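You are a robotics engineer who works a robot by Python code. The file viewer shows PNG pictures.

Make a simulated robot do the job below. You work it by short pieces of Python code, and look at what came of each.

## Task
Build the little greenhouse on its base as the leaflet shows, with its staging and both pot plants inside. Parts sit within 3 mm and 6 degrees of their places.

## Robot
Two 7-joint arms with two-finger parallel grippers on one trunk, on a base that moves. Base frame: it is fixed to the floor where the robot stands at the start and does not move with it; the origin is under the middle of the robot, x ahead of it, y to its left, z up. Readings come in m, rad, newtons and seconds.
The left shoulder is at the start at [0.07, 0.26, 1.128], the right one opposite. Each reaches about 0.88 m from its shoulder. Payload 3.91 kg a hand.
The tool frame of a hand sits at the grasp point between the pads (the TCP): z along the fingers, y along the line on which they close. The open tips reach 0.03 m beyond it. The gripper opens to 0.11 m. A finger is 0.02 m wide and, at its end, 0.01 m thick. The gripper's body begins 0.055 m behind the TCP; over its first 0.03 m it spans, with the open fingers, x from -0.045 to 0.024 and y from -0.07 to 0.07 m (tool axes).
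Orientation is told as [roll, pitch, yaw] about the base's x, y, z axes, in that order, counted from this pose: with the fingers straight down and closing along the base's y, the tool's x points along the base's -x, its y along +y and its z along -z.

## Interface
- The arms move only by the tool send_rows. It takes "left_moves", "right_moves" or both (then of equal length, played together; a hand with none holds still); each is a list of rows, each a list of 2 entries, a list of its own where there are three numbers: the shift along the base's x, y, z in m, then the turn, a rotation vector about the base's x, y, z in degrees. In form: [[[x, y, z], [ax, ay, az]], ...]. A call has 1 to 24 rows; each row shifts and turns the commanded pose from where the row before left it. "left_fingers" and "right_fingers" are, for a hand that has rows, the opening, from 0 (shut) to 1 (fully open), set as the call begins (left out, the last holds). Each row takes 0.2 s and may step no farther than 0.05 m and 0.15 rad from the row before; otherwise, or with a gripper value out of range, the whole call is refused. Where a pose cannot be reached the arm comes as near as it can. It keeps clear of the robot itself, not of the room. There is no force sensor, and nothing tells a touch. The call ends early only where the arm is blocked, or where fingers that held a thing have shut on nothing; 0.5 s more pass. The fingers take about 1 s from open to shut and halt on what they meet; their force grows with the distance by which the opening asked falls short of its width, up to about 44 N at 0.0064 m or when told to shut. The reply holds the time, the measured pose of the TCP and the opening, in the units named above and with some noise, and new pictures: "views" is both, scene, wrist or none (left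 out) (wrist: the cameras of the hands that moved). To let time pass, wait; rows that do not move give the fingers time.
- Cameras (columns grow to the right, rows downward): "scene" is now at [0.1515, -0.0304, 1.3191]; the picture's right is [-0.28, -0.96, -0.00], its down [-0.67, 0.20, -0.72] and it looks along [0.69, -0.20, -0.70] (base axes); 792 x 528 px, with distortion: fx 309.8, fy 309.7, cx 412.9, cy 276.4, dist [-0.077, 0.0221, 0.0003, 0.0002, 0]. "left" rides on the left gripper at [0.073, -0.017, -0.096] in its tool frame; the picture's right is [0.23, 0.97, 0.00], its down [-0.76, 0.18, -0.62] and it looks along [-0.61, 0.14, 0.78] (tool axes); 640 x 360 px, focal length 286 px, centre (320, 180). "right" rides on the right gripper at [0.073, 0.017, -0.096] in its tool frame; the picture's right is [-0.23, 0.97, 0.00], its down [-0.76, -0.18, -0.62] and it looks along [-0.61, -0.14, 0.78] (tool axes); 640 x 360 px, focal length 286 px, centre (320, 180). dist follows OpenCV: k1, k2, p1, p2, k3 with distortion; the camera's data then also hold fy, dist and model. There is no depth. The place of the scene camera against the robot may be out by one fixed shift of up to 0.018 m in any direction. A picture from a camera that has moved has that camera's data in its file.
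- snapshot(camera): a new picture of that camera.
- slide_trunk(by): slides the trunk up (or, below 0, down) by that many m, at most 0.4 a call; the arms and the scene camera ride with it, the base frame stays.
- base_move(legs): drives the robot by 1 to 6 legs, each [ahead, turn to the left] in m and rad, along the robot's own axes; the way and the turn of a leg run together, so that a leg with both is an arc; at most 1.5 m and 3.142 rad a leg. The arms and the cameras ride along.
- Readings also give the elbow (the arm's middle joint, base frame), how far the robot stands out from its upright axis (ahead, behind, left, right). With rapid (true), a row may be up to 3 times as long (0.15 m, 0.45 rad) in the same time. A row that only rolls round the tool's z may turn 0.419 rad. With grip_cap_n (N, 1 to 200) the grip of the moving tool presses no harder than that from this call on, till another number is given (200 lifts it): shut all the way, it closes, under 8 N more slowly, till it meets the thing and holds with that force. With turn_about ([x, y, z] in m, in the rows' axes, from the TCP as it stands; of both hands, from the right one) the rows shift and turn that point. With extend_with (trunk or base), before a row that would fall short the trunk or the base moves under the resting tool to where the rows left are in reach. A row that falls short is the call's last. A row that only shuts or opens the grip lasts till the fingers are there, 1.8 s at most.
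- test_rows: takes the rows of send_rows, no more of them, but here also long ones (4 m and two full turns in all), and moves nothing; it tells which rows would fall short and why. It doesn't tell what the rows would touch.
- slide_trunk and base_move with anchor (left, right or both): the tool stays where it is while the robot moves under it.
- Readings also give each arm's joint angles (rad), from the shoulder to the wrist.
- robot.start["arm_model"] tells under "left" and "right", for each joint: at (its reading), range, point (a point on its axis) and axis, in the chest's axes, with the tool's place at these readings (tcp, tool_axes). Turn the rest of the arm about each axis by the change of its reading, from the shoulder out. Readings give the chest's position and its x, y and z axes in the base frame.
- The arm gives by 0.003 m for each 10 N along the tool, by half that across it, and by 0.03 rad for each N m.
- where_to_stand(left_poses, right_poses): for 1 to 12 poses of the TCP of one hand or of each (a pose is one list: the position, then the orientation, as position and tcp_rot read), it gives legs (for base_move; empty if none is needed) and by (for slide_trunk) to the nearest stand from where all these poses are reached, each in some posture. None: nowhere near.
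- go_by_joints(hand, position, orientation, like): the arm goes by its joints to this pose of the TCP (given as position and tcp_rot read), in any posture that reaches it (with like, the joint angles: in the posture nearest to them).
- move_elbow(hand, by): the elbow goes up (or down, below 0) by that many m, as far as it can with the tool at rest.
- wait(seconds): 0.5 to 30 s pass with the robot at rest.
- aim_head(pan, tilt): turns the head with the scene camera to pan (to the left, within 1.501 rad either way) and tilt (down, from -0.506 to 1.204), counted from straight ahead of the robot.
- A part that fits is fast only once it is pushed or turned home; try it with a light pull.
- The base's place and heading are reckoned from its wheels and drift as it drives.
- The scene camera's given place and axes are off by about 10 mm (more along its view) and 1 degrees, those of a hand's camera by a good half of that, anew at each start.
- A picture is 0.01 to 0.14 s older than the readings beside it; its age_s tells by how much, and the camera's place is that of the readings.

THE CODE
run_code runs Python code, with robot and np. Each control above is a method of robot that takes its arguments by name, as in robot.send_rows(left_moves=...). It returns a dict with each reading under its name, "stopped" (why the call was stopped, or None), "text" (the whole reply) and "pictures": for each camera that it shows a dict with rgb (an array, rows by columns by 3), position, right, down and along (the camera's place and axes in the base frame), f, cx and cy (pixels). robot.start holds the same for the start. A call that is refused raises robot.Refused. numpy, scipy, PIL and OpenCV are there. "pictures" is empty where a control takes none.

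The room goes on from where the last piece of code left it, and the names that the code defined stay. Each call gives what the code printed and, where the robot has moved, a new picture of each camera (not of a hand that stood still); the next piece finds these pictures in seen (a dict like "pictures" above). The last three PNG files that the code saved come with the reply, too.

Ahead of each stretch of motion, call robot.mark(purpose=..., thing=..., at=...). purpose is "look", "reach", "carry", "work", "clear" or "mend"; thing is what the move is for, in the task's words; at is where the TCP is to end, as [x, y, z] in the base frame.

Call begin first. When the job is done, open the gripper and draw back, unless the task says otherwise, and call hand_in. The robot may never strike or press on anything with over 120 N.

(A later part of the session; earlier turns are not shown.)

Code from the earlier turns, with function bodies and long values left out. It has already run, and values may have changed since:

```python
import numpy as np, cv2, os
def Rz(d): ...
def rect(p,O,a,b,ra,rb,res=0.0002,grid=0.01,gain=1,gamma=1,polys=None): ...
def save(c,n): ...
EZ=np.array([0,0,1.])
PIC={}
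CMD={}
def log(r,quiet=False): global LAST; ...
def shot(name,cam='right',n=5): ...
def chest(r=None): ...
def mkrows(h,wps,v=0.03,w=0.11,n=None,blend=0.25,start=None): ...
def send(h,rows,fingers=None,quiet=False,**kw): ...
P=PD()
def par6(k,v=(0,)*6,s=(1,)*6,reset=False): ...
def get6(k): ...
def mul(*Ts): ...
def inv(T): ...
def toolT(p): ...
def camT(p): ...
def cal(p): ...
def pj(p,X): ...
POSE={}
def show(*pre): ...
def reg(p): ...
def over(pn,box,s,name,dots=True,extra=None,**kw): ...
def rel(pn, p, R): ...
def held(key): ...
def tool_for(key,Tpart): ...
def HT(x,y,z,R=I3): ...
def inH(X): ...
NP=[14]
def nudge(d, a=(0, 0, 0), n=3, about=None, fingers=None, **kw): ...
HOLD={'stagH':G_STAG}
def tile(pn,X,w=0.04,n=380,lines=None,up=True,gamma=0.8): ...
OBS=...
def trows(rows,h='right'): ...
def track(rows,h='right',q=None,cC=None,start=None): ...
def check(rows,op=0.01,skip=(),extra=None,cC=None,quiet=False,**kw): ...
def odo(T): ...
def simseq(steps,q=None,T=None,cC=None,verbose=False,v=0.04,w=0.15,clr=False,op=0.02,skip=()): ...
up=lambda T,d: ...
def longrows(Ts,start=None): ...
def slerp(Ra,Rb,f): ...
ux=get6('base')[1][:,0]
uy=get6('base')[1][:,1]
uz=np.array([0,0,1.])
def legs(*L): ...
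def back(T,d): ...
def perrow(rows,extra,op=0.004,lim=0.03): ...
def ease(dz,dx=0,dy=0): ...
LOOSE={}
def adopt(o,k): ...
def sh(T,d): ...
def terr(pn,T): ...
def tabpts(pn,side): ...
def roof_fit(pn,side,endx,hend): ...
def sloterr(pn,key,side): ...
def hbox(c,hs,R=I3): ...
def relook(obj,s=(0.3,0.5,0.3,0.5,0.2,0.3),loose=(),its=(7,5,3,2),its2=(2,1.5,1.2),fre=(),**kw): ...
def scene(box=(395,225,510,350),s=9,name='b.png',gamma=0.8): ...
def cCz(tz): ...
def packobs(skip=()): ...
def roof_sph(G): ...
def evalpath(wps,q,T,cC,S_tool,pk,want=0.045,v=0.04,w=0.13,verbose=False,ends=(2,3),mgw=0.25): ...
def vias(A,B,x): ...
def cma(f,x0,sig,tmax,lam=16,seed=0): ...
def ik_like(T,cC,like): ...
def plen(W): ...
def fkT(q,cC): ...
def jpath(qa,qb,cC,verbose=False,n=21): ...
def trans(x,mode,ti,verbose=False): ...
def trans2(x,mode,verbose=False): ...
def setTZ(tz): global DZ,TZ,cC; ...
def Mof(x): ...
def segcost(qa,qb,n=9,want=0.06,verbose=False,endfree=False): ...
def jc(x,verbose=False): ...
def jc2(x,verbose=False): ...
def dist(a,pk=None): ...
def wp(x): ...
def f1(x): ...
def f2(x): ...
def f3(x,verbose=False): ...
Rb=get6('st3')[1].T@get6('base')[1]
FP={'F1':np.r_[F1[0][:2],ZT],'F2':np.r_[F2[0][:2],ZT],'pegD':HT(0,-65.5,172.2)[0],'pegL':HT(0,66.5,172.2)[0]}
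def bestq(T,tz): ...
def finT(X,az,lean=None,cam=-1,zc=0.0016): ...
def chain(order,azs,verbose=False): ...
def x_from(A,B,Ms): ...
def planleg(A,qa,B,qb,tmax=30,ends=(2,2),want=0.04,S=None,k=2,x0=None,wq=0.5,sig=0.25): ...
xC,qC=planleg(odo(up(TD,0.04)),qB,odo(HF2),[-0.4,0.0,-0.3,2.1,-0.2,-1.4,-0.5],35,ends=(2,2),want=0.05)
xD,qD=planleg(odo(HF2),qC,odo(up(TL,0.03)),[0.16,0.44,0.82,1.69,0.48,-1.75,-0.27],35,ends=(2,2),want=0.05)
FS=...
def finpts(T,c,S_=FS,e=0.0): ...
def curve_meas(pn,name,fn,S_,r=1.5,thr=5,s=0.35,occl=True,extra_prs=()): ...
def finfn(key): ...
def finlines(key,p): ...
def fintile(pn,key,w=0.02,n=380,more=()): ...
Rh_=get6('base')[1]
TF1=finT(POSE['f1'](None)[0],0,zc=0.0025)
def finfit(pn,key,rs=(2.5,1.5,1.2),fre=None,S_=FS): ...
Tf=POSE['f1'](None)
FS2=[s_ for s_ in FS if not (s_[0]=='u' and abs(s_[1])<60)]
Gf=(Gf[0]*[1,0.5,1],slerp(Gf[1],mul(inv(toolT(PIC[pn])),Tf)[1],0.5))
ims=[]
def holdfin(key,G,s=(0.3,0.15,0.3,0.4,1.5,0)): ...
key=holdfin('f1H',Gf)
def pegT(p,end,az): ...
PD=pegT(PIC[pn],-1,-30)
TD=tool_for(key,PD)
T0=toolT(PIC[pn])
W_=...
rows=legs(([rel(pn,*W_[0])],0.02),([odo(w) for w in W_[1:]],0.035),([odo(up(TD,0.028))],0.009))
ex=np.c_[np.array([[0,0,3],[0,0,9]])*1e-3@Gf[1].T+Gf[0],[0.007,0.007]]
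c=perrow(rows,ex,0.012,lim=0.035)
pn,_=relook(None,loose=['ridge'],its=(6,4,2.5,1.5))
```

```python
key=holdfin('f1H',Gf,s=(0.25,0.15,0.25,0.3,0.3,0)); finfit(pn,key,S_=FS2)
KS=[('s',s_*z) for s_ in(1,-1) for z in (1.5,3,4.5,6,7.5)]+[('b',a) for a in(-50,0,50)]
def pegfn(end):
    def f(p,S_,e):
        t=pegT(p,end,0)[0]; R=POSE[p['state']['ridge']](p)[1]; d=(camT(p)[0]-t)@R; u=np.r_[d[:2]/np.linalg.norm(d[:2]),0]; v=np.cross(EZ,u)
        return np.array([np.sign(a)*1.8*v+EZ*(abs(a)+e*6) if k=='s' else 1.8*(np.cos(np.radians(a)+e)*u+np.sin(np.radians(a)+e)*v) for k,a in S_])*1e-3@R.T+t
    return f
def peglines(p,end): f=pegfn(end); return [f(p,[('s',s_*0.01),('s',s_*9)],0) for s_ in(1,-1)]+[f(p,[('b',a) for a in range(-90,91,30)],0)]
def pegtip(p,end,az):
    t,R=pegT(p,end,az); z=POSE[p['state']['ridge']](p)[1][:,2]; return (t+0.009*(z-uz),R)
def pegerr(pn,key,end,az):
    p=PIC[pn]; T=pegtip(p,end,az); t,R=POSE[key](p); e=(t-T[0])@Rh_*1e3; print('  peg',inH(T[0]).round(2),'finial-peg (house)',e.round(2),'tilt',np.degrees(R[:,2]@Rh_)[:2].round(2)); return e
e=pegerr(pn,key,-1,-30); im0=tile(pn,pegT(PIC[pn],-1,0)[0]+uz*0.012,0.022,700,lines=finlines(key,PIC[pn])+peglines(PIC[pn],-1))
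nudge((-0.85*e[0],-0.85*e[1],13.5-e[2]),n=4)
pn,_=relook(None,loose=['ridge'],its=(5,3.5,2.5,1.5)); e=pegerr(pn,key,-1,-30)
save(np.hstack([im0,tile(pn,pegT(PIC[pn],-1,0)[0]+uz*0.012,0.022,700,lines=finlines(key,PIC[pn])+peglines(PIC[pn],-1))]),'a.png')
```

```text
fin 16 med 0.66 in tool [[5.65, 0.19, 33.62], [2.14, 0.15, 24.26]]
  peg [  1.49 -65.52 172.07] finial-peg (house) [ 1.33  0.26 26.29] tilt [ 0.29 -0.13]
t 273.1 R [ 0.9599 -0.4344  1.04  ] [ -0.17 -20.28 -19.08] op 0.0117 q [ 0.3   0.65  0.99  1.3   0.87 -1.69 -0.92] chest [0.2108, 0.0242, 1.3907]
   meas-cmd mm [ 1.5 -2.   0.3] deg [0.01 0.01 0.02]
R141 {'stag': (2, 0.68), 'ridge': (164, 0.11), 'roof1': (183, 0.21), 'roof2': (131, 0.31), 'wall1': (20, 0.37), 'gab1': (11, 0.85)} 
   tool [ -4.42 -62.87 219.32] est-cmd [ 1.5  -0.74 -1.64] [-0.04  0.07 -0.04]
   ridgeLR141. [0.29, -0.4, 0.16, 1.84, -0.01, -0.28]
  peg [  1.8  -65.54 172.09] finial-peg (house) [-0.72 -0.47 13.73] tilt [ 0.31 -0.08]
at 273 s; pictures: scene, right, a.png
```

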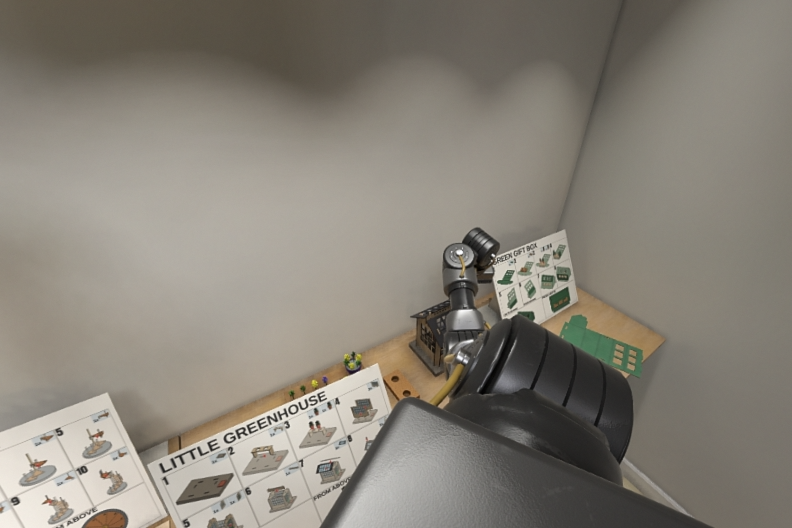

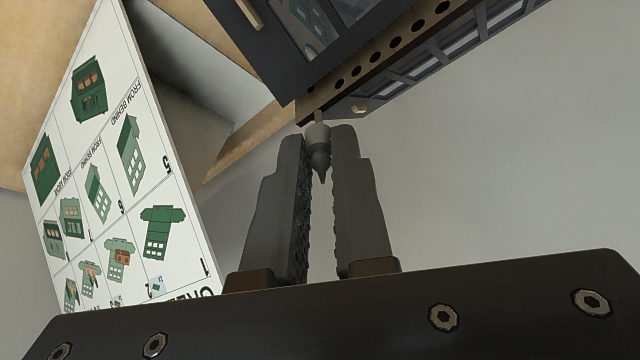

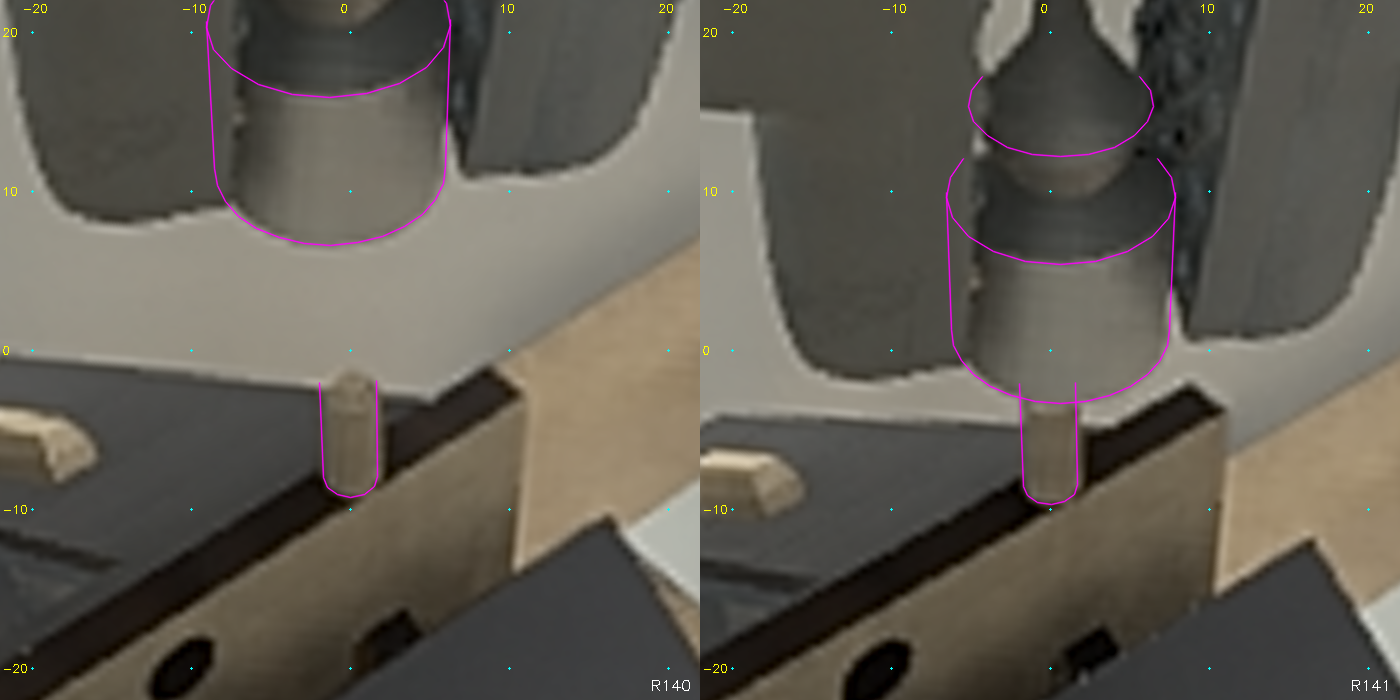

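```python
steps=[(0.3,0.2,-1.2),(0.1,0.05,-1.8),(0,0,-1.8),(0,0,-1.8)]
send('right',[[(Rb@np.array(d)*1e-3).tolist(),[0,0,0]] for d in steps])
pn,_=relook(None,loose=['ridge'],its=(5,3.5,2.5,1.5)); e=pegerr(pn,key,-1,-30)
k2=holdfin('f1H2',held(key)(),s=(1,0.15,1,0.5,3,0)); finfit(pn,k2,S_=FS2); show(k2); e=pegerr(pn,k2,-1,-30)
X=pegT(PIC[pn],-1,0)[0]+uz*0.014; save(np.hstack([tile(pn,X,0.022,700),tile(pn,X,0.022,700,lines=finlines(key,PIC[pn])+peglines(PIC[pn],-1))]),'a.png')
```

```text
t 274.2 R [ 0.9594 -0.4331  1.0318] [ -0.17 -20.28 -19.08] op 0.0117 q [ 0.31  0.64  1.    1.29  0.86 -1.67 -0.92] chest [0.2109, 0.0242, 1.3907]
   meas-cmd mm [ 1.2 -1.2 -0.5] deg [ 0.09 -0.01 -0.05]
R142 {'base': (6, 0.4), 'stag': (6, 0.73), 'ridge': (162, 0.06), 'roof1': (156, 0.16), 'roof2': (170, 0.25), 'wall1': (19, 0.54), 'gab1': (12, 0.68)} 
   tool [ -3.91 -62.03 212.8 ] est-cmd [ 1.49 -0.14 -1.56] [ 0.05  0.1  -0.07]
   ridgeLR142. [0.31, -0.54, 0.2, 1.66, -0.01, -0.35]
  peg [  1.74 -65.52 172.13] finial-peg (house) [-0.15  0.4   7.17] tilt [ 0.31 -0.18]
  fin 15 med 0.30 in tool [[5.89, 0.18, 33.82], [2.11, 0.1, 24.57]]
f1H2 .x=-0.16(0.41) .y=-0.01(0.12) .z=-0.28(0.44) .a=0.26(0.33) .b=1.65(0.87) .c=0.00(0.00)
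  peg [  1.74 -65.52 172.13] finial-peg (house) [-0.3   0.47  6.89] tilt [ 1.61 -1.22]
at 274 s; pictures: scene, right, a.png
```

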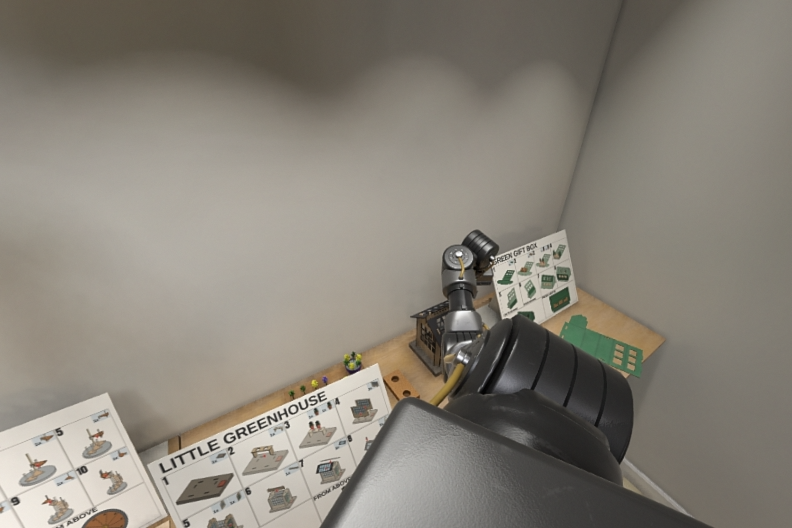

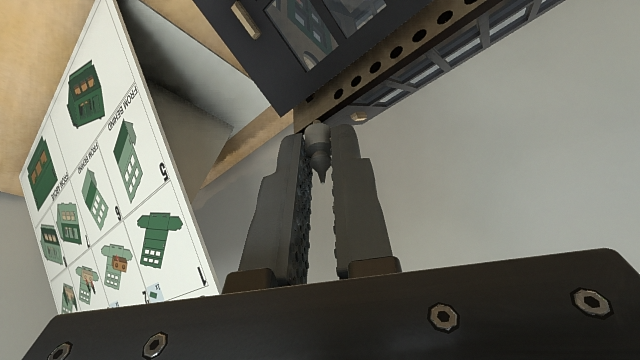

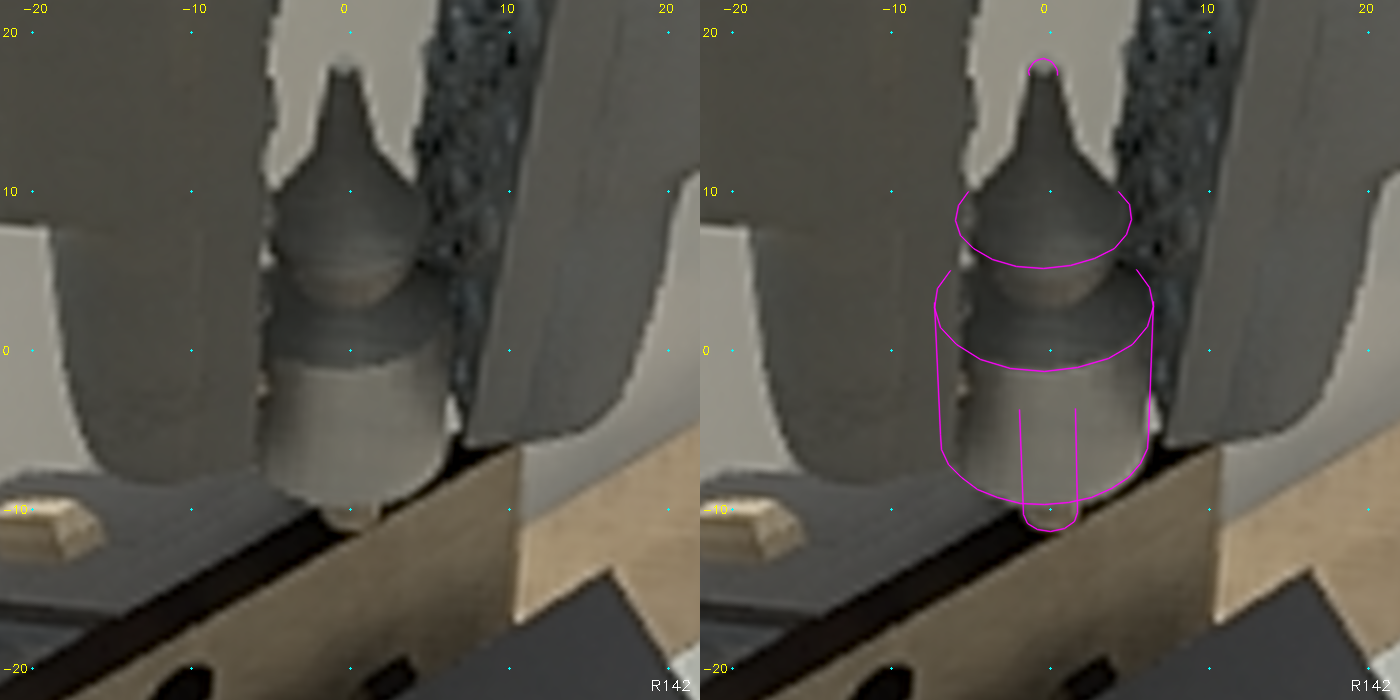

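```python
ease(-10.0,0,-0.2)
pn,_=relook(None,loose=['ridge'],its=(5,3.5,2.5,1.5)); e=pegerr(pn,key,-1,-30)
k2=holdfin('f1H3',held(key)(),s=(1,0.15,1,0.5,3,0)); finfit(pn,k2,S_=FS2); show(k2); e=pegerr(pn,k2,-1,-30)
X=pegT(PIC[pn],-1,0)[0]+uz*0.010; save(np.hstack([tile(pn,X,0.022,700),tile(pn,X,0.022,700,lines=finlines(key,PIC[pn])+peglines(PIC[pn],-1))]),'a.png')
```

```text
t 275.6 R [ 0.9584 -0.4318  1.0261] [ -0.11 -20.68 -19.14] op 0.0117 q [ 0.32  0.63  1.03  1.27  0.85 -1.63 -0.94] chest [0.21, 0.0243, 1.3921]
   meas-cmd mm [ 0.6 -0.7  3.5] deg [-0.02 -0.3  -0.01]
R143 {'base': (5, 0.74), 'stag': (6, 1.01), 'ridge': (149, 0.14), 'roof1': (146, 0.16), 'roof2': (138, 0.41), 'wall1': (9, 0.19), 'gab1': (14, 0.86)} 
   tool [ -4.43 -62.03 206.18] est-cmd [ 0.94 -0.04  1.82] [-0.16 -0.25 -0.18]
   ridgeLR143. [0.47, -0.38, 0.23, 1.72, -0.02, -0.37]
  peg [  1.6  -65.36 172.16] finial-peg (house) [-0.37  0.07  0.57] tilt [0.02 0.1 ]
  fin 16 med 0.50 in tool [[5.52, 0.16, 34.42], [1.79, 0.09, 25.14]]
f1H3 .x=0.41(0.42) .y=-0.03(0.12) .z=-0.70(0.44) .a=0.19(0.33) .b=1.33(0.87) .c=0.00(0.00)
  peg [  1.6  -65.36 172.16] finial-peg (house) [-0.03 -0.16 -0.13] tilt [ 1.07 -0.73]
at 276 s; pictures: scene, right, a.png
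```

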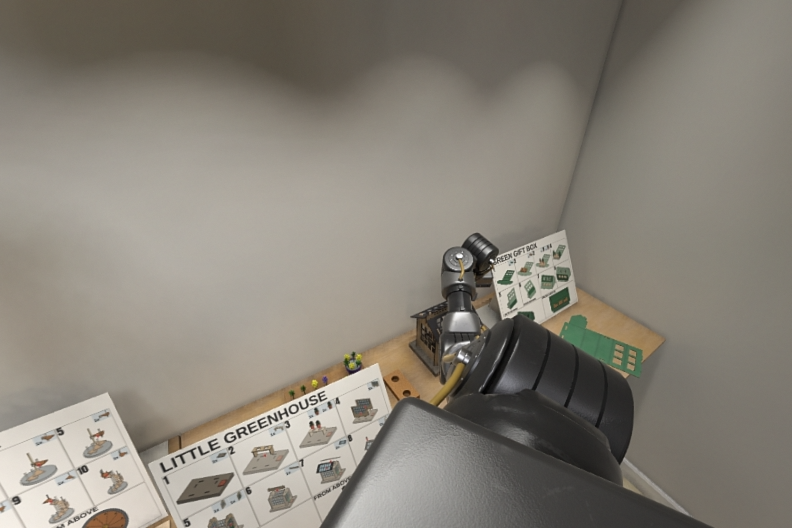

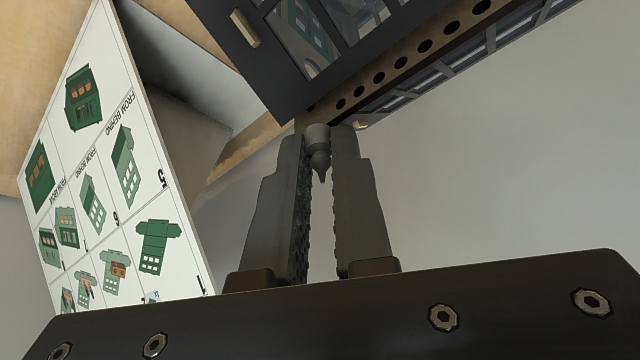

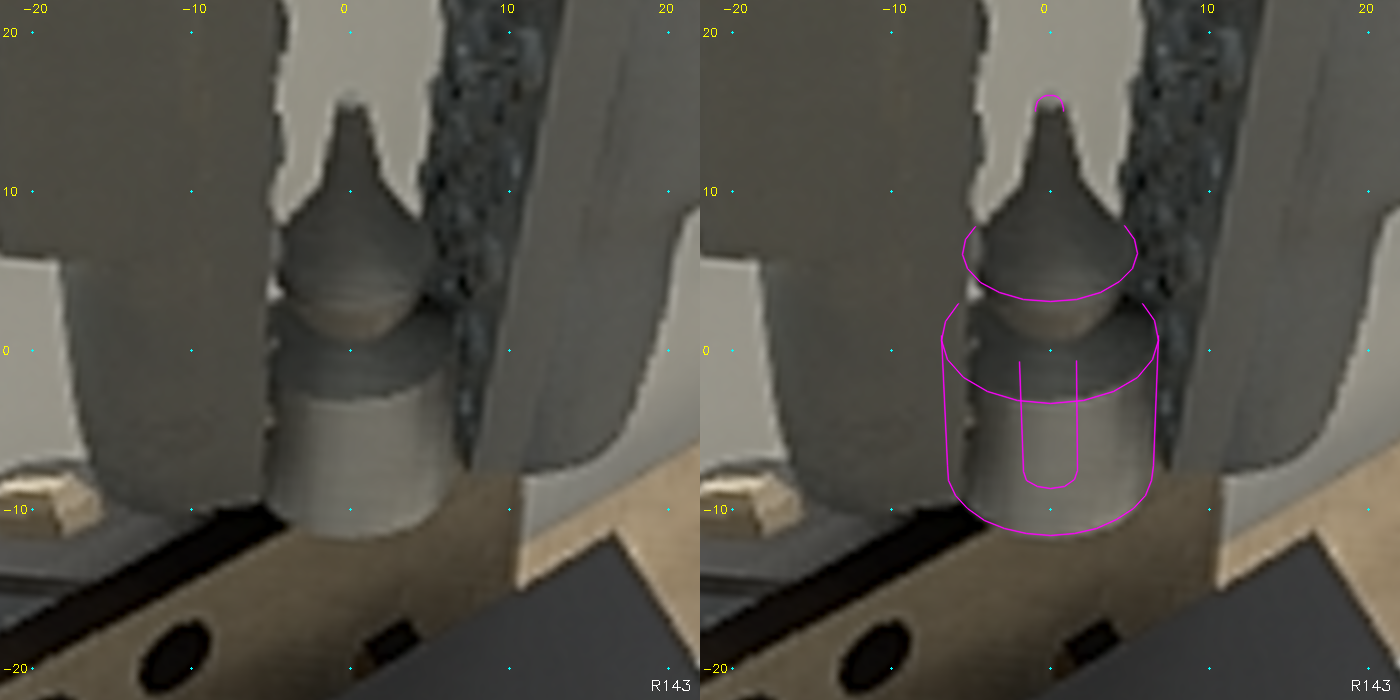

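```python
T0=toolT(PIC[pn]); w1=sh(back(CMD['right'],0.036),uz*0.006)
robot.mark(purpose='clear',thing='first finial',at=w1[0].tolist())
nudge((0,0,2.8),n=1)
r_,_=mkrows('right',[w1],v=0.012); send('right',[[[0,0,0],[0,0,0]]]*2+r_,0.028)
pn,_=relook(None,loose=['ridge'],its=(5,3.5,2.5,1.5))
PD=pegT(PIC[pn],-1,0); par6('f1P',s=(0.3,0.3,1,1.5,1.5,0),reset=True); POSE['f1P']=lambda p,T=PD:mul(T,get6('f1P')); finfit(pn,'f1P',S_=FS2); show('f1P')
X=PD[0]+uz*0.010; save(np.hstack([tile(pn,X,0.025,600),tile(pn,X,0.025,600,lines=finlines('f1P',PIC[pn]))]),'a.png')
adopt('ridge',LOOSE['ridge']); OBS['fin1']=hbox((1.5,-65.5,186),(7,7,14.5))
pkN=packobs(('stag','red','purple','gift','wall1')+tuple(k for k in OBS if k[:3]=='gab' and k[4:5] in('s','a','t'))); cC=chest()
TF2=finT(FP['F2']-[0,0,0.0015],80,zc=0.002); HF2=back(TF2,0.055)
xC,qC=planleg(CMD['right'],np.array(LAST['right_joint angles']),odo(HF2),[-0.4,0.0,-0.3,2.1,-0.2,-1.4,-0.5],50,ends=(3,2),want=0.05,x0=xC)
rows,_=mkrows('right',vias(CMD['right'],odo(HF2),xC)+[odo(HF2)],0.04,0.13); print(len(rows),trows(rows))
```

```text
t 276.0 R [ 0.9589 -0.432   1.0262] [ -0.23 -20.28 -19.02] op 0.0117 q [ 0.32  0.63  1.02  1.28  0.85 -1.64 -0.93] chest [0.211, 0.0233, 1.3913]
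   meas-cmd mm [ 1.1 -0.8  0.5] deg [0.   0.02 0.02]
t 278.3 R [ 0.9472 -0.4281  1.0646] [ -0.23 -20.4  -19.02] op 0.0279 q [ 0.22  0.68  0.94  1.4   0.89 -1.81 -0.86] chest [0.2112, 0.0233, 1.3914]
   meas-cmd mm [ 0.9 -0.8  1.4] deg [-0.01  0.01  0.06]
R144 {'stag': (3, 0.71), 'ridge': (102, 0.1), 'roof1': (136, 0.22), 'roof2': (66, 0.21), 'wall1': (2, 0.58), 'gab1': (12, 0.88)} 
   tool [-14.97 -55.63 244.04] est-cmd [ 1.16  0.05 -0.08] [-0.14 -0.08 -0.13]
   ridgeLR144. [0.45, -0.51, 0.11, 1.59, -0.0, -0.31]
  fin 35 med 0.77 in tool [[6.84, 0.06, 74.18], [3.38, -0.1, 64.8]]
f1P .x=0.29(0.21) .y=-0.32(0.17) .z=0.08(0.35) .a=0.45(0.47) .b=-0.47(0.56) .c=0.00(0.00)
gens 92 best 4.38
0 [-29. -49. 241.] [ 0.17  0.63  0.94  1.49  0.91 -1.81 -0.88] True m0.20 tool 19 fin1 arm 147 leaf
1 [-53. -28. 232.] [ 0.08  0.52  0.95  1.68  0.93 -1.76 -0.94] True m0.24 tool 35 fin1 arm 150 leaf
2 [-78.  -7. 223.] [ 0.03  0.4   0.97  1.85  0.93 -1.69 -1.02] True m0.32 tool 50 roof2 arm 146 leaf
3 [-102.   16.  210.] [-0.02  0.31  0.96  1.96  0.92 -1.67 -1.07] True m0.34 tool 54 roof2 arm 132 leaf
4 [-126.   43.  196.] [-0.11  0.27  0.9   2.03  0.91 -1.71 -1.04] True m0.30 tool 55 roof2 arm 123 leaf
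5 [-149.   69.  181.] [-0.2   0.23  0.83  2.1   0.88 -1.74 -1.01] True m0.26 tool 60 roof2 arm 120 leaf
6 [-172.   96.  166.] [-0.27  0.19  0.76  2.16  0.85 -1.76 -0.97] True m0.25 tool 79 roof2 arm 121 leaf
7 [-196.  123.  150.] [-0.34  0.16  0.69  2.21  0.8  -1.77 -0.93] True m0.24 tool 89 leaf arm 125 leaf
8 [-219.  150.  135.] [-0.41  0.13  0.6   2.24  0.75 -1.76 -0.88] True m0.24 tool 69 leaf arm 132 leaf
9 [-242.  176.  120.] [-0.47  0.11  0.52  2.27  0.69 -1.76 -0.82] True m0.24 tool 56 leaf arm 133 leaf
10 [-265.  203.  105.] [-0.53  0.1   0.42  2.29  0.62 -1.74 -0.74] True m0.22 tool 54 leaf arm 127 leaf
11 [-289.  230.   90.] [-0.58  0.1   0.32  2.29  0.54 -1.73 -0.64] True m0.22 tool 61 leaf arm 123 leaf
12 [-311.  257.   76.] [-0.62  0.12  0.21  2.29  0.45 -1.73 -0.53] True m0.23 tool 58 leaf arm 123 leaf
13 [-329.  288.   67.] [-0.64  0.12  0.11  2.29  0.38 -1.71 -0.46] True m0.22 tool 50 table arm 130 leaf
14 [-339.  324.   66.] [-0.65  0.11  0.03  2.31  0.33 -1.66 -0.47] True m0.20 tool 50 table arm 144 leaf
15 [-348.  360.   66.] [-0.65  0.1  -0.05  2.32  0.27 -1.62 -0.45] True m0.19 tool 50 table arm 157 leaf
16 [-358.  397.   66.] [-0.64  0.1  -0.13  2.32  0.21 -1.57 -0.43] True m0.19 tool 51 table arm 168 leaf
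17 [-367.  434.   66.] [-0.62  0.11 -0.21  2.31  0.14 -1.54 -0.41] True m0.20 tool 51 table arm 178 leaf
18 [-376.  470.   66.] [-0.59  0.11 -0.29  2.29  0.08 -1.5  -0.4 ] True m0.22 tool 51 table arm 186 leaf
19 [-385.  507.   66.] [-0.55  0.09 -0.35  2.26  0.03 -1.46 -0.42] True m0.25 tool 52 table arm 193 leaf
20 [-394.  544.   66.] [-0.52  0.05 -0.4   2.22 -0.01 -1.43 -0.47] True m0.29 tool 52 table arm 198 leaf
21 [-398.  559.   66.] [-0.51  0.03 -0.41  2.2  -0.03 -1.42 -0.5 ] True m0.31 tool 52 table arm 197 table
22 True
at 278 s; pictures: scene, right, a.png
```

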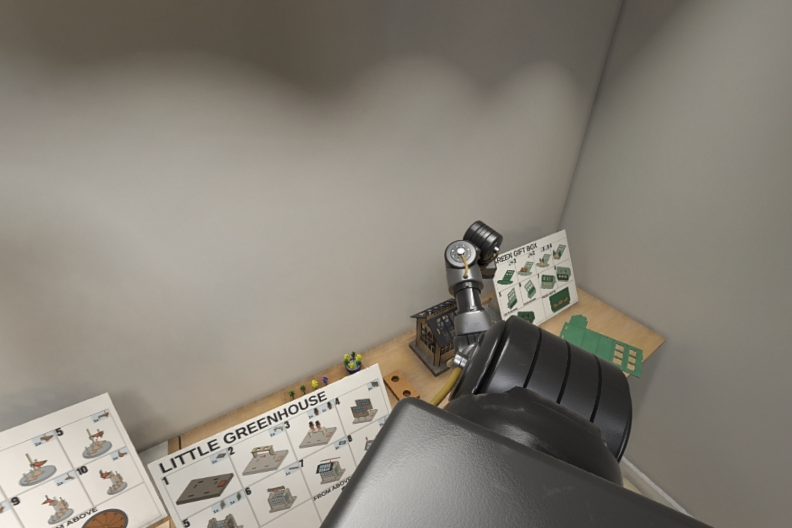

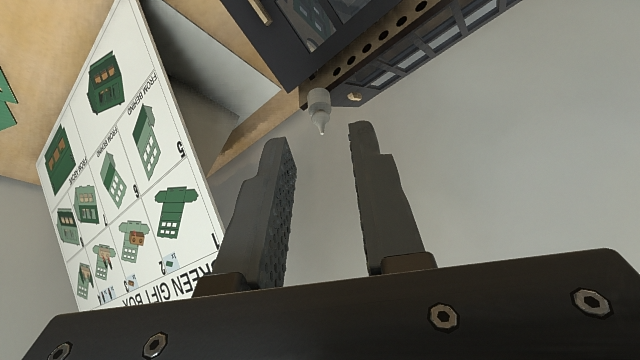

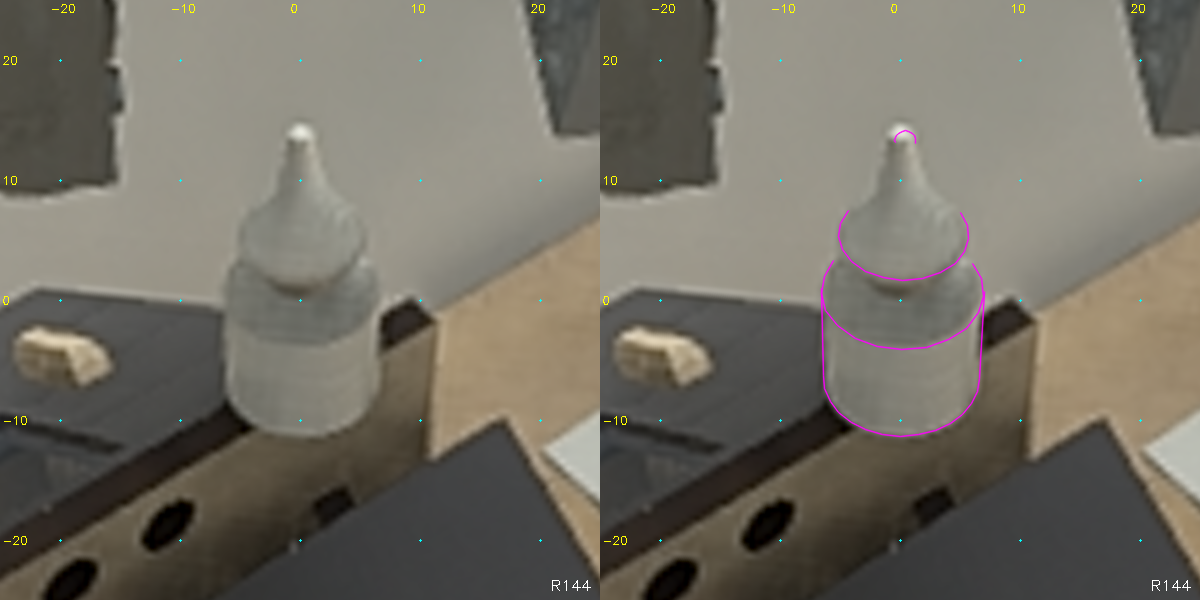

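```python
Pp=np.array([t[0][0] for t in track(rows)]); O=HT(0,0,-18)[0]; pl=[np.c_[(Pp-O)@-uy,(Pp-O)@ux]]
a=rect(cal('C2'),O,-uy,ux,(-0.8,0.15),(-0.5,-0.1),0.0007,grid=0.1,polys=pl); b=rect(cal('C7'),O,-uy,ux,(-0.8,0.15),(-0.5,-0.1),0.0007,grid=0.1,polys=pl)
save(np.vstack([a,b]),'a.png'); check(rows,0.028)
```

```text
rows 22 {'ridge': (38, 0), 'gab1peg': (37, 0), 'roof1': (49, 0), 'roof2': (44, 1), 'fin1': (20, 0)} ok True marg 0.19 end q [-0.51  0.03 -0.4   2.2  -0.04 -1.42 -0.5 ]
at 278 s; pictures: a.png
```

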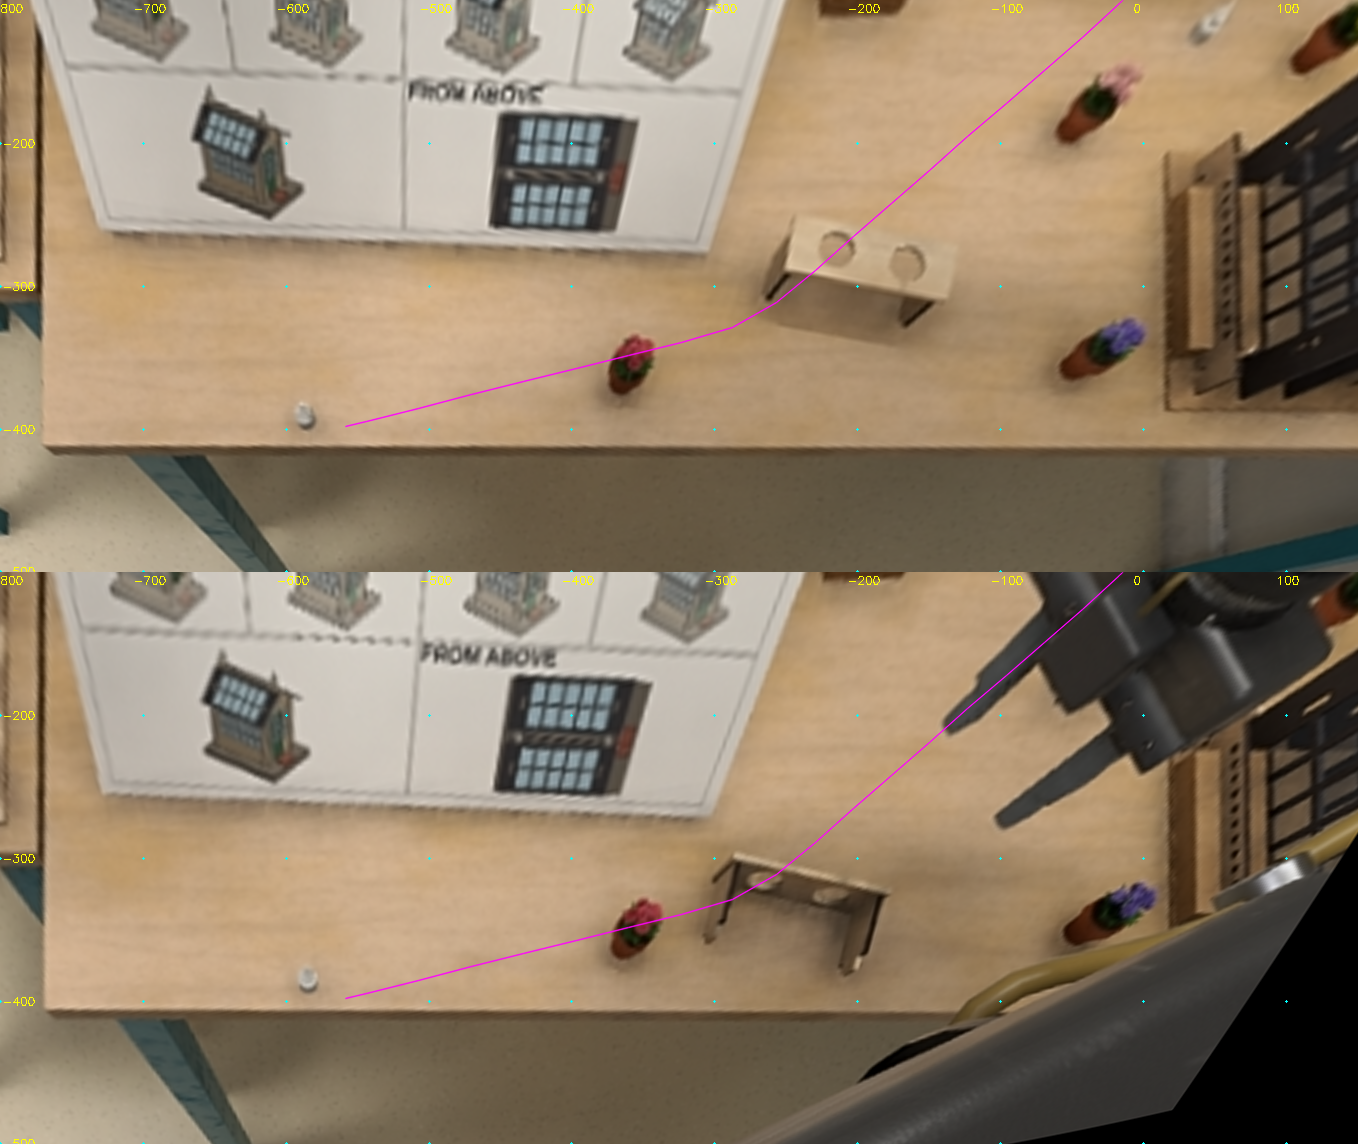

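```python
TL=finT(FP['pegL'],-65)
xD,qD=planleg(odo(HF2),qC,odo(up(TL,0.035)),[0.25,0.4,0.9,1.69,0.3,-1.7,0.3],45,ends=(2,1),want=0.048,x0=xD)
ch=vias(CMD['right'],odo(HF2),xC)+[odo(HF2),odo(TF2),odo(HF2)]+vias(odo(HF2),odo(up(TL,0.035)),xD)+[odo(up(TL,0.035)),odo(TL)]
t=robot.test_rows(right_moves=longrows(ch))['text']; print(t[:400])
if 'every row is in reach' in t:
    robot.mark(purpose='reach',thing='second finial',at=odo(TF2)[0].tolist())
    send('right',rows,0.028); print(inH(LAST['right_elbow']).round(0))
    NP[0]+=1; pn='R%d'%NP[0]; reg(shot(pn))
    par6('f2',s=(5,5,0.7,0,0,0),reset=True); POSE['f2']=lambda p:mul((FP['F2']-[0,0,0.0012],Rh_),get6('f2'))
    save(fintile(pn,'f2',0.03,700),'a.png')
```

```text
gens 69 best 6.30
0 [-394.  543.   66.] [-0.53  0.03 -0.37  2.22 -0.01 -1.43 -0.51] True m0.29 tool 52 table arm 197 leaf
1 [-384.  505.   66.] [-0.59  0.   -0.27  2.26  0.04 -1.45 -0.55] True m0.25 tool 51 table arm 191 leaf
2 [-373.  466.   66.] [-0.63 -0.04 -0.16  2.3   0.12 -1.48 -0.62] True m0.22 tool 51 table arm 183 leaf
3 [-363.  427.   66.] [-0.64 -0.08 -0.06  2.31  0.21 -1.52 -0.7 ] True m0.20 tool 51 table arm 174 leaf
4 [-353.  389.   65.] [-0.64 -0.09  0.04  2.32  0.29 -1.56 -0.75] True m0.19 tool 50 table arm 163 leaf
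5 [-342.  350.   65.] [-0.63 -0.09  0.13  2.32  0.36 -1.6  -0.78] True m0.19 tool 50 table arm 151 leaf
6 [-332.  312.   65.] [-0.61 -0.07  0.22  2.3   0.42 -1.65 -0.78] True m0.21 tool 46 leaf arm 138 leaf
7 [-321.  273.   64.] [-0.58 -0.04  0.3   2.27  0.47 -1.7  -0.77] True m0.24 tool 49 table arm 125 leaf
8 [-311.  236.   65.] [-0.56  0.    0.38  2.23  0.5  -1.75 -0.74] True m0.26 tool 49 table arm 116 leaf
9 [-298.  209.   72.] [-0.53  0.04  0.44  2.21  0.53 -1.78 -0.7 ] True m0.23 tool 55 table arm 116 leaf
10 [-281.  196.   87.] [-0.51  0.05  0.48  2.23  0.57 -1.78 -0.65] True m0.23 tool 52 leaf arm 122 leaf
11 [-264.  185.  103.] [-0.49  0.07  0.52  2.25  0.6  -1.79 -0.58] True m0.22 tool 52 leaf arm 127 leaf
12 [-247.  174.  119.] [-0.47  0.1   0.54  2.27  0.61 -1.79 -0.49] True m0.22 tool 55 leaf arm 132 leaf
13 [-230.  163.  136.] [-0.45  0.13  0.57  2.28  0.62 -1.79 -0.38] True m0.22 tool 62 leaf arm 135 leaf
14 [-213.  152.  152.] [-0.44  0.17  0.58  2.29  0.62 -1.79 -0.26] True m0.22 tool 72 leaf arm 138 leaf
15 [-196.  141.  168.] [-0.42  0.22  0.59  2.29  0.61 -1.79 -0.13] True m0.22 tool 78 leaf arm 139 leaf
16 [-179.  130.  185.] [-0.42  0.27  0.6   2.29  0.6  -1.78  0.02] True m0.23 tool 83 leaf arm 138 leaf
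17 [-162.  120.  201.] [-0.41  0.33  0.6   2.28  0.58 -1.78  0.19] True m0.23 tool 90 leaf arm 137 leaf
18 [-145.  109.  217.] [-0.41  0.39  0.6   2.27  0.55 -1.78  0.36] True m0.23 tool 88 roof2 arm 136 leaf
19 [-128.   98.  233.] [-0.41  0.46  0.59  2.25  0.53 -1.78  0.54] True m0.23 tool 85 leaf arm 137 leaf
20 [-110.   87.  249.] [-0.41  0.54  0.58  2.22  0.5  -1.78  0.73] True m0.23 tool 80 leaf arm 137 leaf
21 [-87.  79. 256.] [-0.34  0.59  0.57  2.14  0.5  -1.82  0.79] True m0.19 tool 73 gab2peg arm 130 leaf
22 [-54.  75. 251.] [-0.16  0.61  0.57  1.98  0.52 -1.91  0.66] True m0.10 tool 47 gab2peg arm 122 leaf
23 [-19.  72. 244.] [ 0.01  0.63  0.56  1.77  0.51 -1.96  0.58] True m0.04 tool 31 gab2peg arm 130 leaf
24 [ -5.  71. 241.] [ 0.08  0.64  0.55  1.68  0.5  -1.98  0.56] True m0.03 tool 30 gab2peg arm 124 wall
right hand would fall short: row 7, 8, 9 (row 7: the arm would meet the robot's body; short by 0.274 m and 1.379 rad; another posture of the arm reaches the last pose; with extend_with the robot looks for a place from which the rows are in reach)
at 278 s; pictures: scene
```

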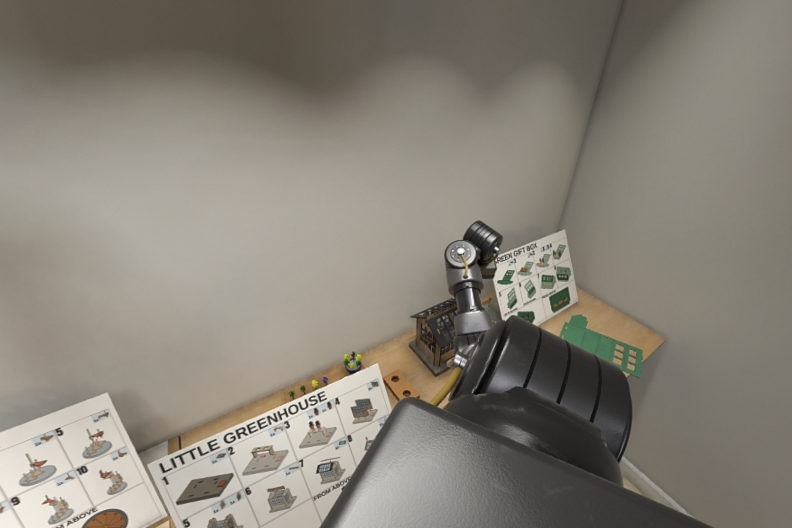

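```python
VC=vias(CMD['right'],odo(HF2),xC)
for az in (-55,-40,-25,-10):
    TL=finT(FP['pegL'],az); pre=(odo(HT(-70,55,238))[0],slerp(VC[0][1],TL[1],0.6))
    mid=(VC[0][0]*0.75+VC[1][0]*0.25,slerp(VC[0][1],VC[1][1],0.25))
    ch=VC+[odo(HF2),odo(TF2),odo(HF2),VC[1],mid,pre,odo(up(TL,0.03)),odo(TL)]
    t=robot.test_rows(right_moves=longrows(ch))['text']; print(az,t[:200]); s=simseq(ch); print('  ',s['ok'],round(s['mg'],2),[q.round(2) for q in s['qs'][-3:]])
```

```text
-55 right hand would fall short: row 8, 9, 10 (row 8: the arm would meet the robot's body; short by 0.071 m and 0.436 rad; another posture of the arm reaches the last pose; with extend_with the robot look
   True 0.03 [array([-0.2 ,  0.6 ,  0.6 ,  1.95,  0.89, -1.92, -0.11]), array([ 0.05,  0.7 ,  0.44,  1.67,  0.89, -1.98,  0.15]), array([ 0.06,  0.64,  0.46,  1.62,  0.91, -1.89,  0.1 ])]
-40 right hand would fall short: row 8, 9, 10 (row 8: the arm would meet the robot's body; short by 0.064 m and 0.297 rad; another posture of the arm reaches the last pose; with extend_with the robot look
   True 0.07 [array([-0.15,  0.54,  0.68,  1.95,  0.89, -1.91, -0.36]), array([ 0.07,  0.63,  0.55,  1.7 ,  0.89, -1.94, -0.2 ]), array([ 0.09,  0.56,  0.58,  1.65,  0.9 , -1.85, -0.26])]
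-25 right hand would fall short: row 8, 9, 10 (row 8: the arm would meet the robot's body; short by 0.054 m and 0.175 rad; another posture of the arm reaches the last pose; with extend_with the robot look
   True 0.07 [array([-0.09,  0.49,  0.75,  1.95,  0.89, -1.91, -0.61]), array([ 0.12,  0.57,  0.67,  1.7 ,  0.87, -1.93, -0.56]), array([ 0.14,  0.5 ,  0.7 ,  1.65,  0.88, -1.84, -0.62])]
-10 right hand would fall short: row 8, 9 (row 8: the arm would meet the robot's body; short by 0.03 m and 0.052 rad; another posture of the arm reaches the last pose; with extend_with the robot looks for
   True 0.05 [array([-0.03,  0.46,  0.83,  1.94,  0.88, -1.93, -0.85]), array([ 0.18,  0.52,  0.77,  1.69,  0.85, -1.95, -0.91]), array([ 0.2 ,  0.47,  0.81,  1.64,  0.85, -1.86, -0.97])]
at 278 s; pictures: scene
```

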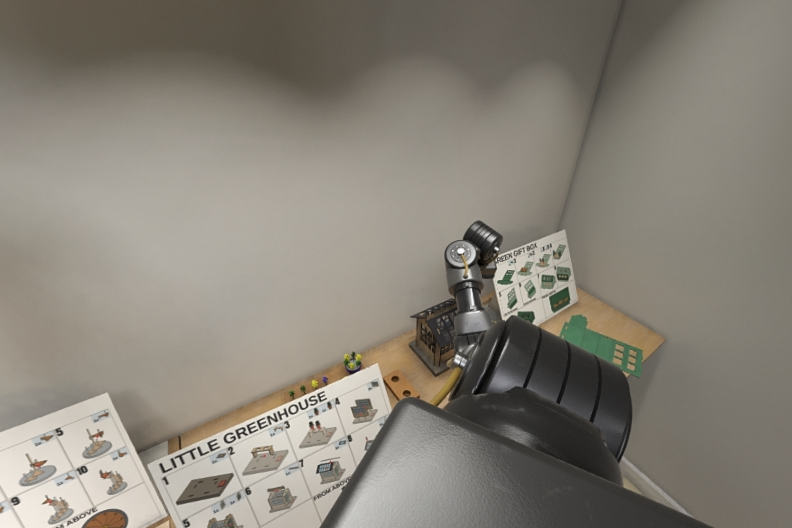

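```python
A_=CMD['right']
for lean in (24,28):
  TF2=finT(FP['F2']-[0,0,0.0015],80,lean,zc=0.002); HF2=back(TF2,0.058)
  for az in (-15,0,15):
    TL=finT(FP['pegL'],az,lean); pre=(odo(sh(TL,-ux*0.06+uz*0.028))[0],slerp(VC[0][1],TL[1],0.9))
    mid=(VC[0][0]*0.7+VC[1][0]*0.3,slerp(TL[1],VC[1][1],0.4))
    ch=VC+[odo(HF2),odo(TF2),odo(HF2),VC[1],mid,pre,odo(up(TL,0.028)),odo(TL),odo(up(back(TL,0.04),0.005))]
    t=robot.test_rows(right_moves=longrows(ch))['text']; print(lean,az,t[:140]); s=simseq(ch); print('  ',s['ok'],round(s['mg'],2),[q.round(2) for q in s['qs'][-4:]])
```

```text
24 -15 right hand would fall short: row 3, 4, 5, 7, 8, 9, 10, 11 (row 3: the arm would meet the robot's body; short by 0.052 m and 0.175 rad; anoth
   False 0.01 [array([ 0.03,  0.33,  0.99,  1.92,  0.92, -1.64, -1.09]), array([-0.64,  0.13,  0.15,  2.28,  0.4 , -1.72, -0.47]), array([-0.65, -0.39, -0.13,  2.22,  0.19, -1.36, -1.25])]
24 0 right hand would fall short: row 3, 4, 5, 7 (row 3: the arm would meet the robot's body; short by 0.052 m and 0.175 rad; another posture of 
   False 0.01 [array([ 0.03,  0.33,  0.99,  1.92,  0.92, -1.64, -1.09]), array([-0.64,  0.13,  0.15,  2.28,  0.4 , -1.72, -0.47]), array([-0.65, -0.39, -0.13,  2.22,  0.19, -1.36, -1.25])]
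24 15 right hand would fall short: row 3, 4, 5, 7, 8, 9 (row 3: the arm would meet the robot's body; short by 0.052 m and 0.175 rad; another postu
   False 0.01 [array([ 0.03,  0.33,  0.99,  1.92,  0.92, -1.64, -1.09]), array([-0.64,  0.13,  0.15,  2.28,  0.4 , -1.72, -0.47]), array([-0.65, -0.39, -0.13,  2.22,  0.19, -1.36, -1.25])]
28 -15 right hand would fall short: row 3, 4, 5, 6, 8, 11 (row 3: the arm would meet the robot's body; short by 0.101 m and 0.367 rad; another post
   False 0.01 [array([ 0.03,  0.33,  0.99,  1.92,  0.92, -1.64, -1.09]), array([-0.64,  0.13,  0.15,  2.28,  0.4 , -1.72, -0.47]), array([-0.46, -0.39, -0.25,  2.24,  1.46, -1.48, -2.36])]
28 0 right hand would fall short: row 3, 4, 5, 6 (row 3: the arm would meet the robot's body; short by 0.101 m and 0.367 rad; another posture of 
   False 0.01 [array([ 0.03,  0.33,  0.99,  1.92,  0.92, -1.64, -1.09]), array([-0.64,  0.13,  0.15,  2.28,  0.4 , -1.72, -0.47]), array([-0.46, -0.39, -0.25,  2.24,  1.46, -1.48, -2.36])]
28 15 right hand would fall short: row 3, 4, 5, 6, 7, 8 (row 3: the arm would meet the robot's body; short by 0.101 m and 0.367 rad; another postu
   False 0.01 [array([ 0.03,  0.33,  0.99,  1.92,  0.92, -1.64, -1.09]), array([-0.64,  0.13,  0.15,  2.28,  0.4 , -1.72, -0.47]), array([-0.46, -0.39, -0.25,  2.24,  1.46, -1.48, -2.36])]
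at 278 s; pictures: scene
```

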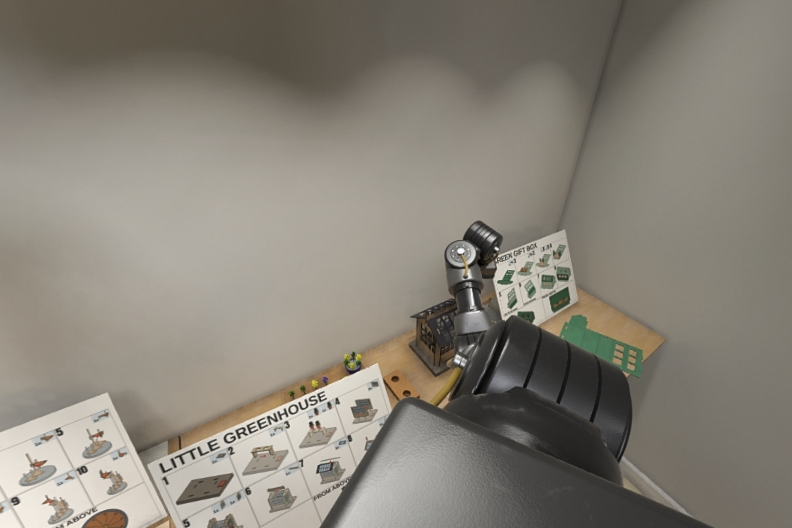

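```python
DZ=0.035
for lean,az2 in ((20,80),(20,70)):
  TF2=finT(FP['F2']-[0,0,0.0015],az2,lean,zc=0.002); HF2=back(TF2,0.058)
  for az in (-25,-10,5):
    TL=finT(FP['pegL'],az,lean); pre=(odo(sh(TL,-ux*0.06+uz*0.03))[0],slerp(VC[0][1],TL[1],0.7))
    v0,v1_=up(VC[0],0.02),up(VC[1],0.02); mid=(v0[0]*0.7+v1_[0]*0.3,slerp(v0[1],v1_[1],0.3))
    ch=[up(w,-DZ) for w in [v0,v1_,odo(HF2),odo(TF2),odo(HF2),v1_,mid,pre,odo(up(TL,0.028)),odo(TL),odo(up(back(TL,0.038),0.005))]]
    t=robot.test_rows(right_moves=longrows(ch))['text']; print(lean,az2,az,t[:140]); s=simseq(ch); print('  ',s['ok'],round(s['mg'],2),s['qs'][2].round(2),[q.round(2) for q in s['qs'][-4:]])
```

```text
20 80 -25 right hand would fall short: row 8, 9, 10, 11 (row 8: the arm would meet the robot's body; short by 0.029 m and 0.105 rad; another posture o
   True 0.12 [-0.55 -0.06 -0.32  2.1   0.02 -1.32 -0.69] [array([-0.05,  0.42,  0.73,  1.89,  0.91, -1.83, -0.64]), array([ 0.15,  0.49,  0.71,  1.64,  0.89, -1.82, -0.64]), array([ 0.19,  0.42,  0.76,  1.59,  0.88, -1.72, -0.71]), array([ 0.09,  0.51,  0.67,  1.72,  0.91, -1.89, -0.6 ])]
20 80 -10 every row is in reach
   True 0.1 [-0.55 -0.06 -0.32  2.1   0.02 -1.32 -0.69] [array([ 0.02,  0.38,  0.83,  1.88,  0.89, -1.85, -0.93]), array([ 0.21,  0.45,  0.82,  1.62,  0.85, -1.84, -0.99]), array([ 0.25,  0.4 ,  0.88,  1.57,  0.85, -1.75, -1.06]), array([ 0.15,  0.47,  0.8 ,  1.7 ,  0.87, -1.91, -0.95])]
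20 80 5 every row is in reach
   True 0.06 [-0.55 -0.06 -0.32  2.1   0.02 -1.32 -0.69] [array([ 0.08,  0.35,  0.92,  1.86,  0.87, -1.88, -1.19]), array([ 0.26,  0.44,  0.92,  1.59,  0.81, -1.89, -1.3 ]), array([ 0.29,  0.4 ,  0.97,  1.53,  0.8 , -1.8 , -1.36]), array([ 0.21,  0.46,  0.91,  1.65,  0.82, -1.95, -1.28])]
20 70 -25 right hand would fall short: row 8, 9, 10, 11 (row 8: the arm would meet the robot's body; short by 0.033 m and 0.122 rad; another posture o
   True 0.13 [-0.19  0.44 -0.98  2.1   0.18 -1.3   0.17] [array([-0.03,  0.39,  0.77,  1.9 ,  0.82, -1.82, -0.61]), array([ 0.15,  0.47,  0.74,  1.65,  0.8 , -1.81, -0.59]), array([ 0.19,  0.41,  0.79,  1.6 ,  0.8 , -1.72, -0.66]), array([ 0.1 ,  0.49,  0.71,  1.73,  0.83, -1.88, -0.55])]
20 70 -10 every row is in reach
   True 0.11 [-0.19  0.44 -0.98  2.1   0.18 -1.3   0.17] [array([ 0.04,  0.35,  0.87,  1.89,  0.8 , -1.84, -0.89]), array([ 0.22,  0.43,  0.86,  1.64,  0.77, -1.83, -0.94]), array([ 0.25,  0.38,  0.91,  1.58,  0.76, -1.74, -1.  ]), array([ 0.17,  0.45,  0.84,  1.71,  0.78, -1.9 , -0.91])]
20 70 5 every row is in reach
   True 0.07 [-0.19  0.44 -0.98  2.1   0.18 -1.3   0.17] [array([ 0.1 ,  0.33,  0.96,  1.86,  0.78, -1.87, -1.15]), array([ 0.27,  0.43,  0.95,  1.6 ,  0.72, -1.88, -1.25]), array([ 0.3 ,  0.38,  1.  ,  1.55,  0.72, -1.79, -1.31]), array([ 0.23,  0.44,  0.94,  1.66,  0.73, -1.94, -1.23])]
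at 278 s; pictures: scene
```

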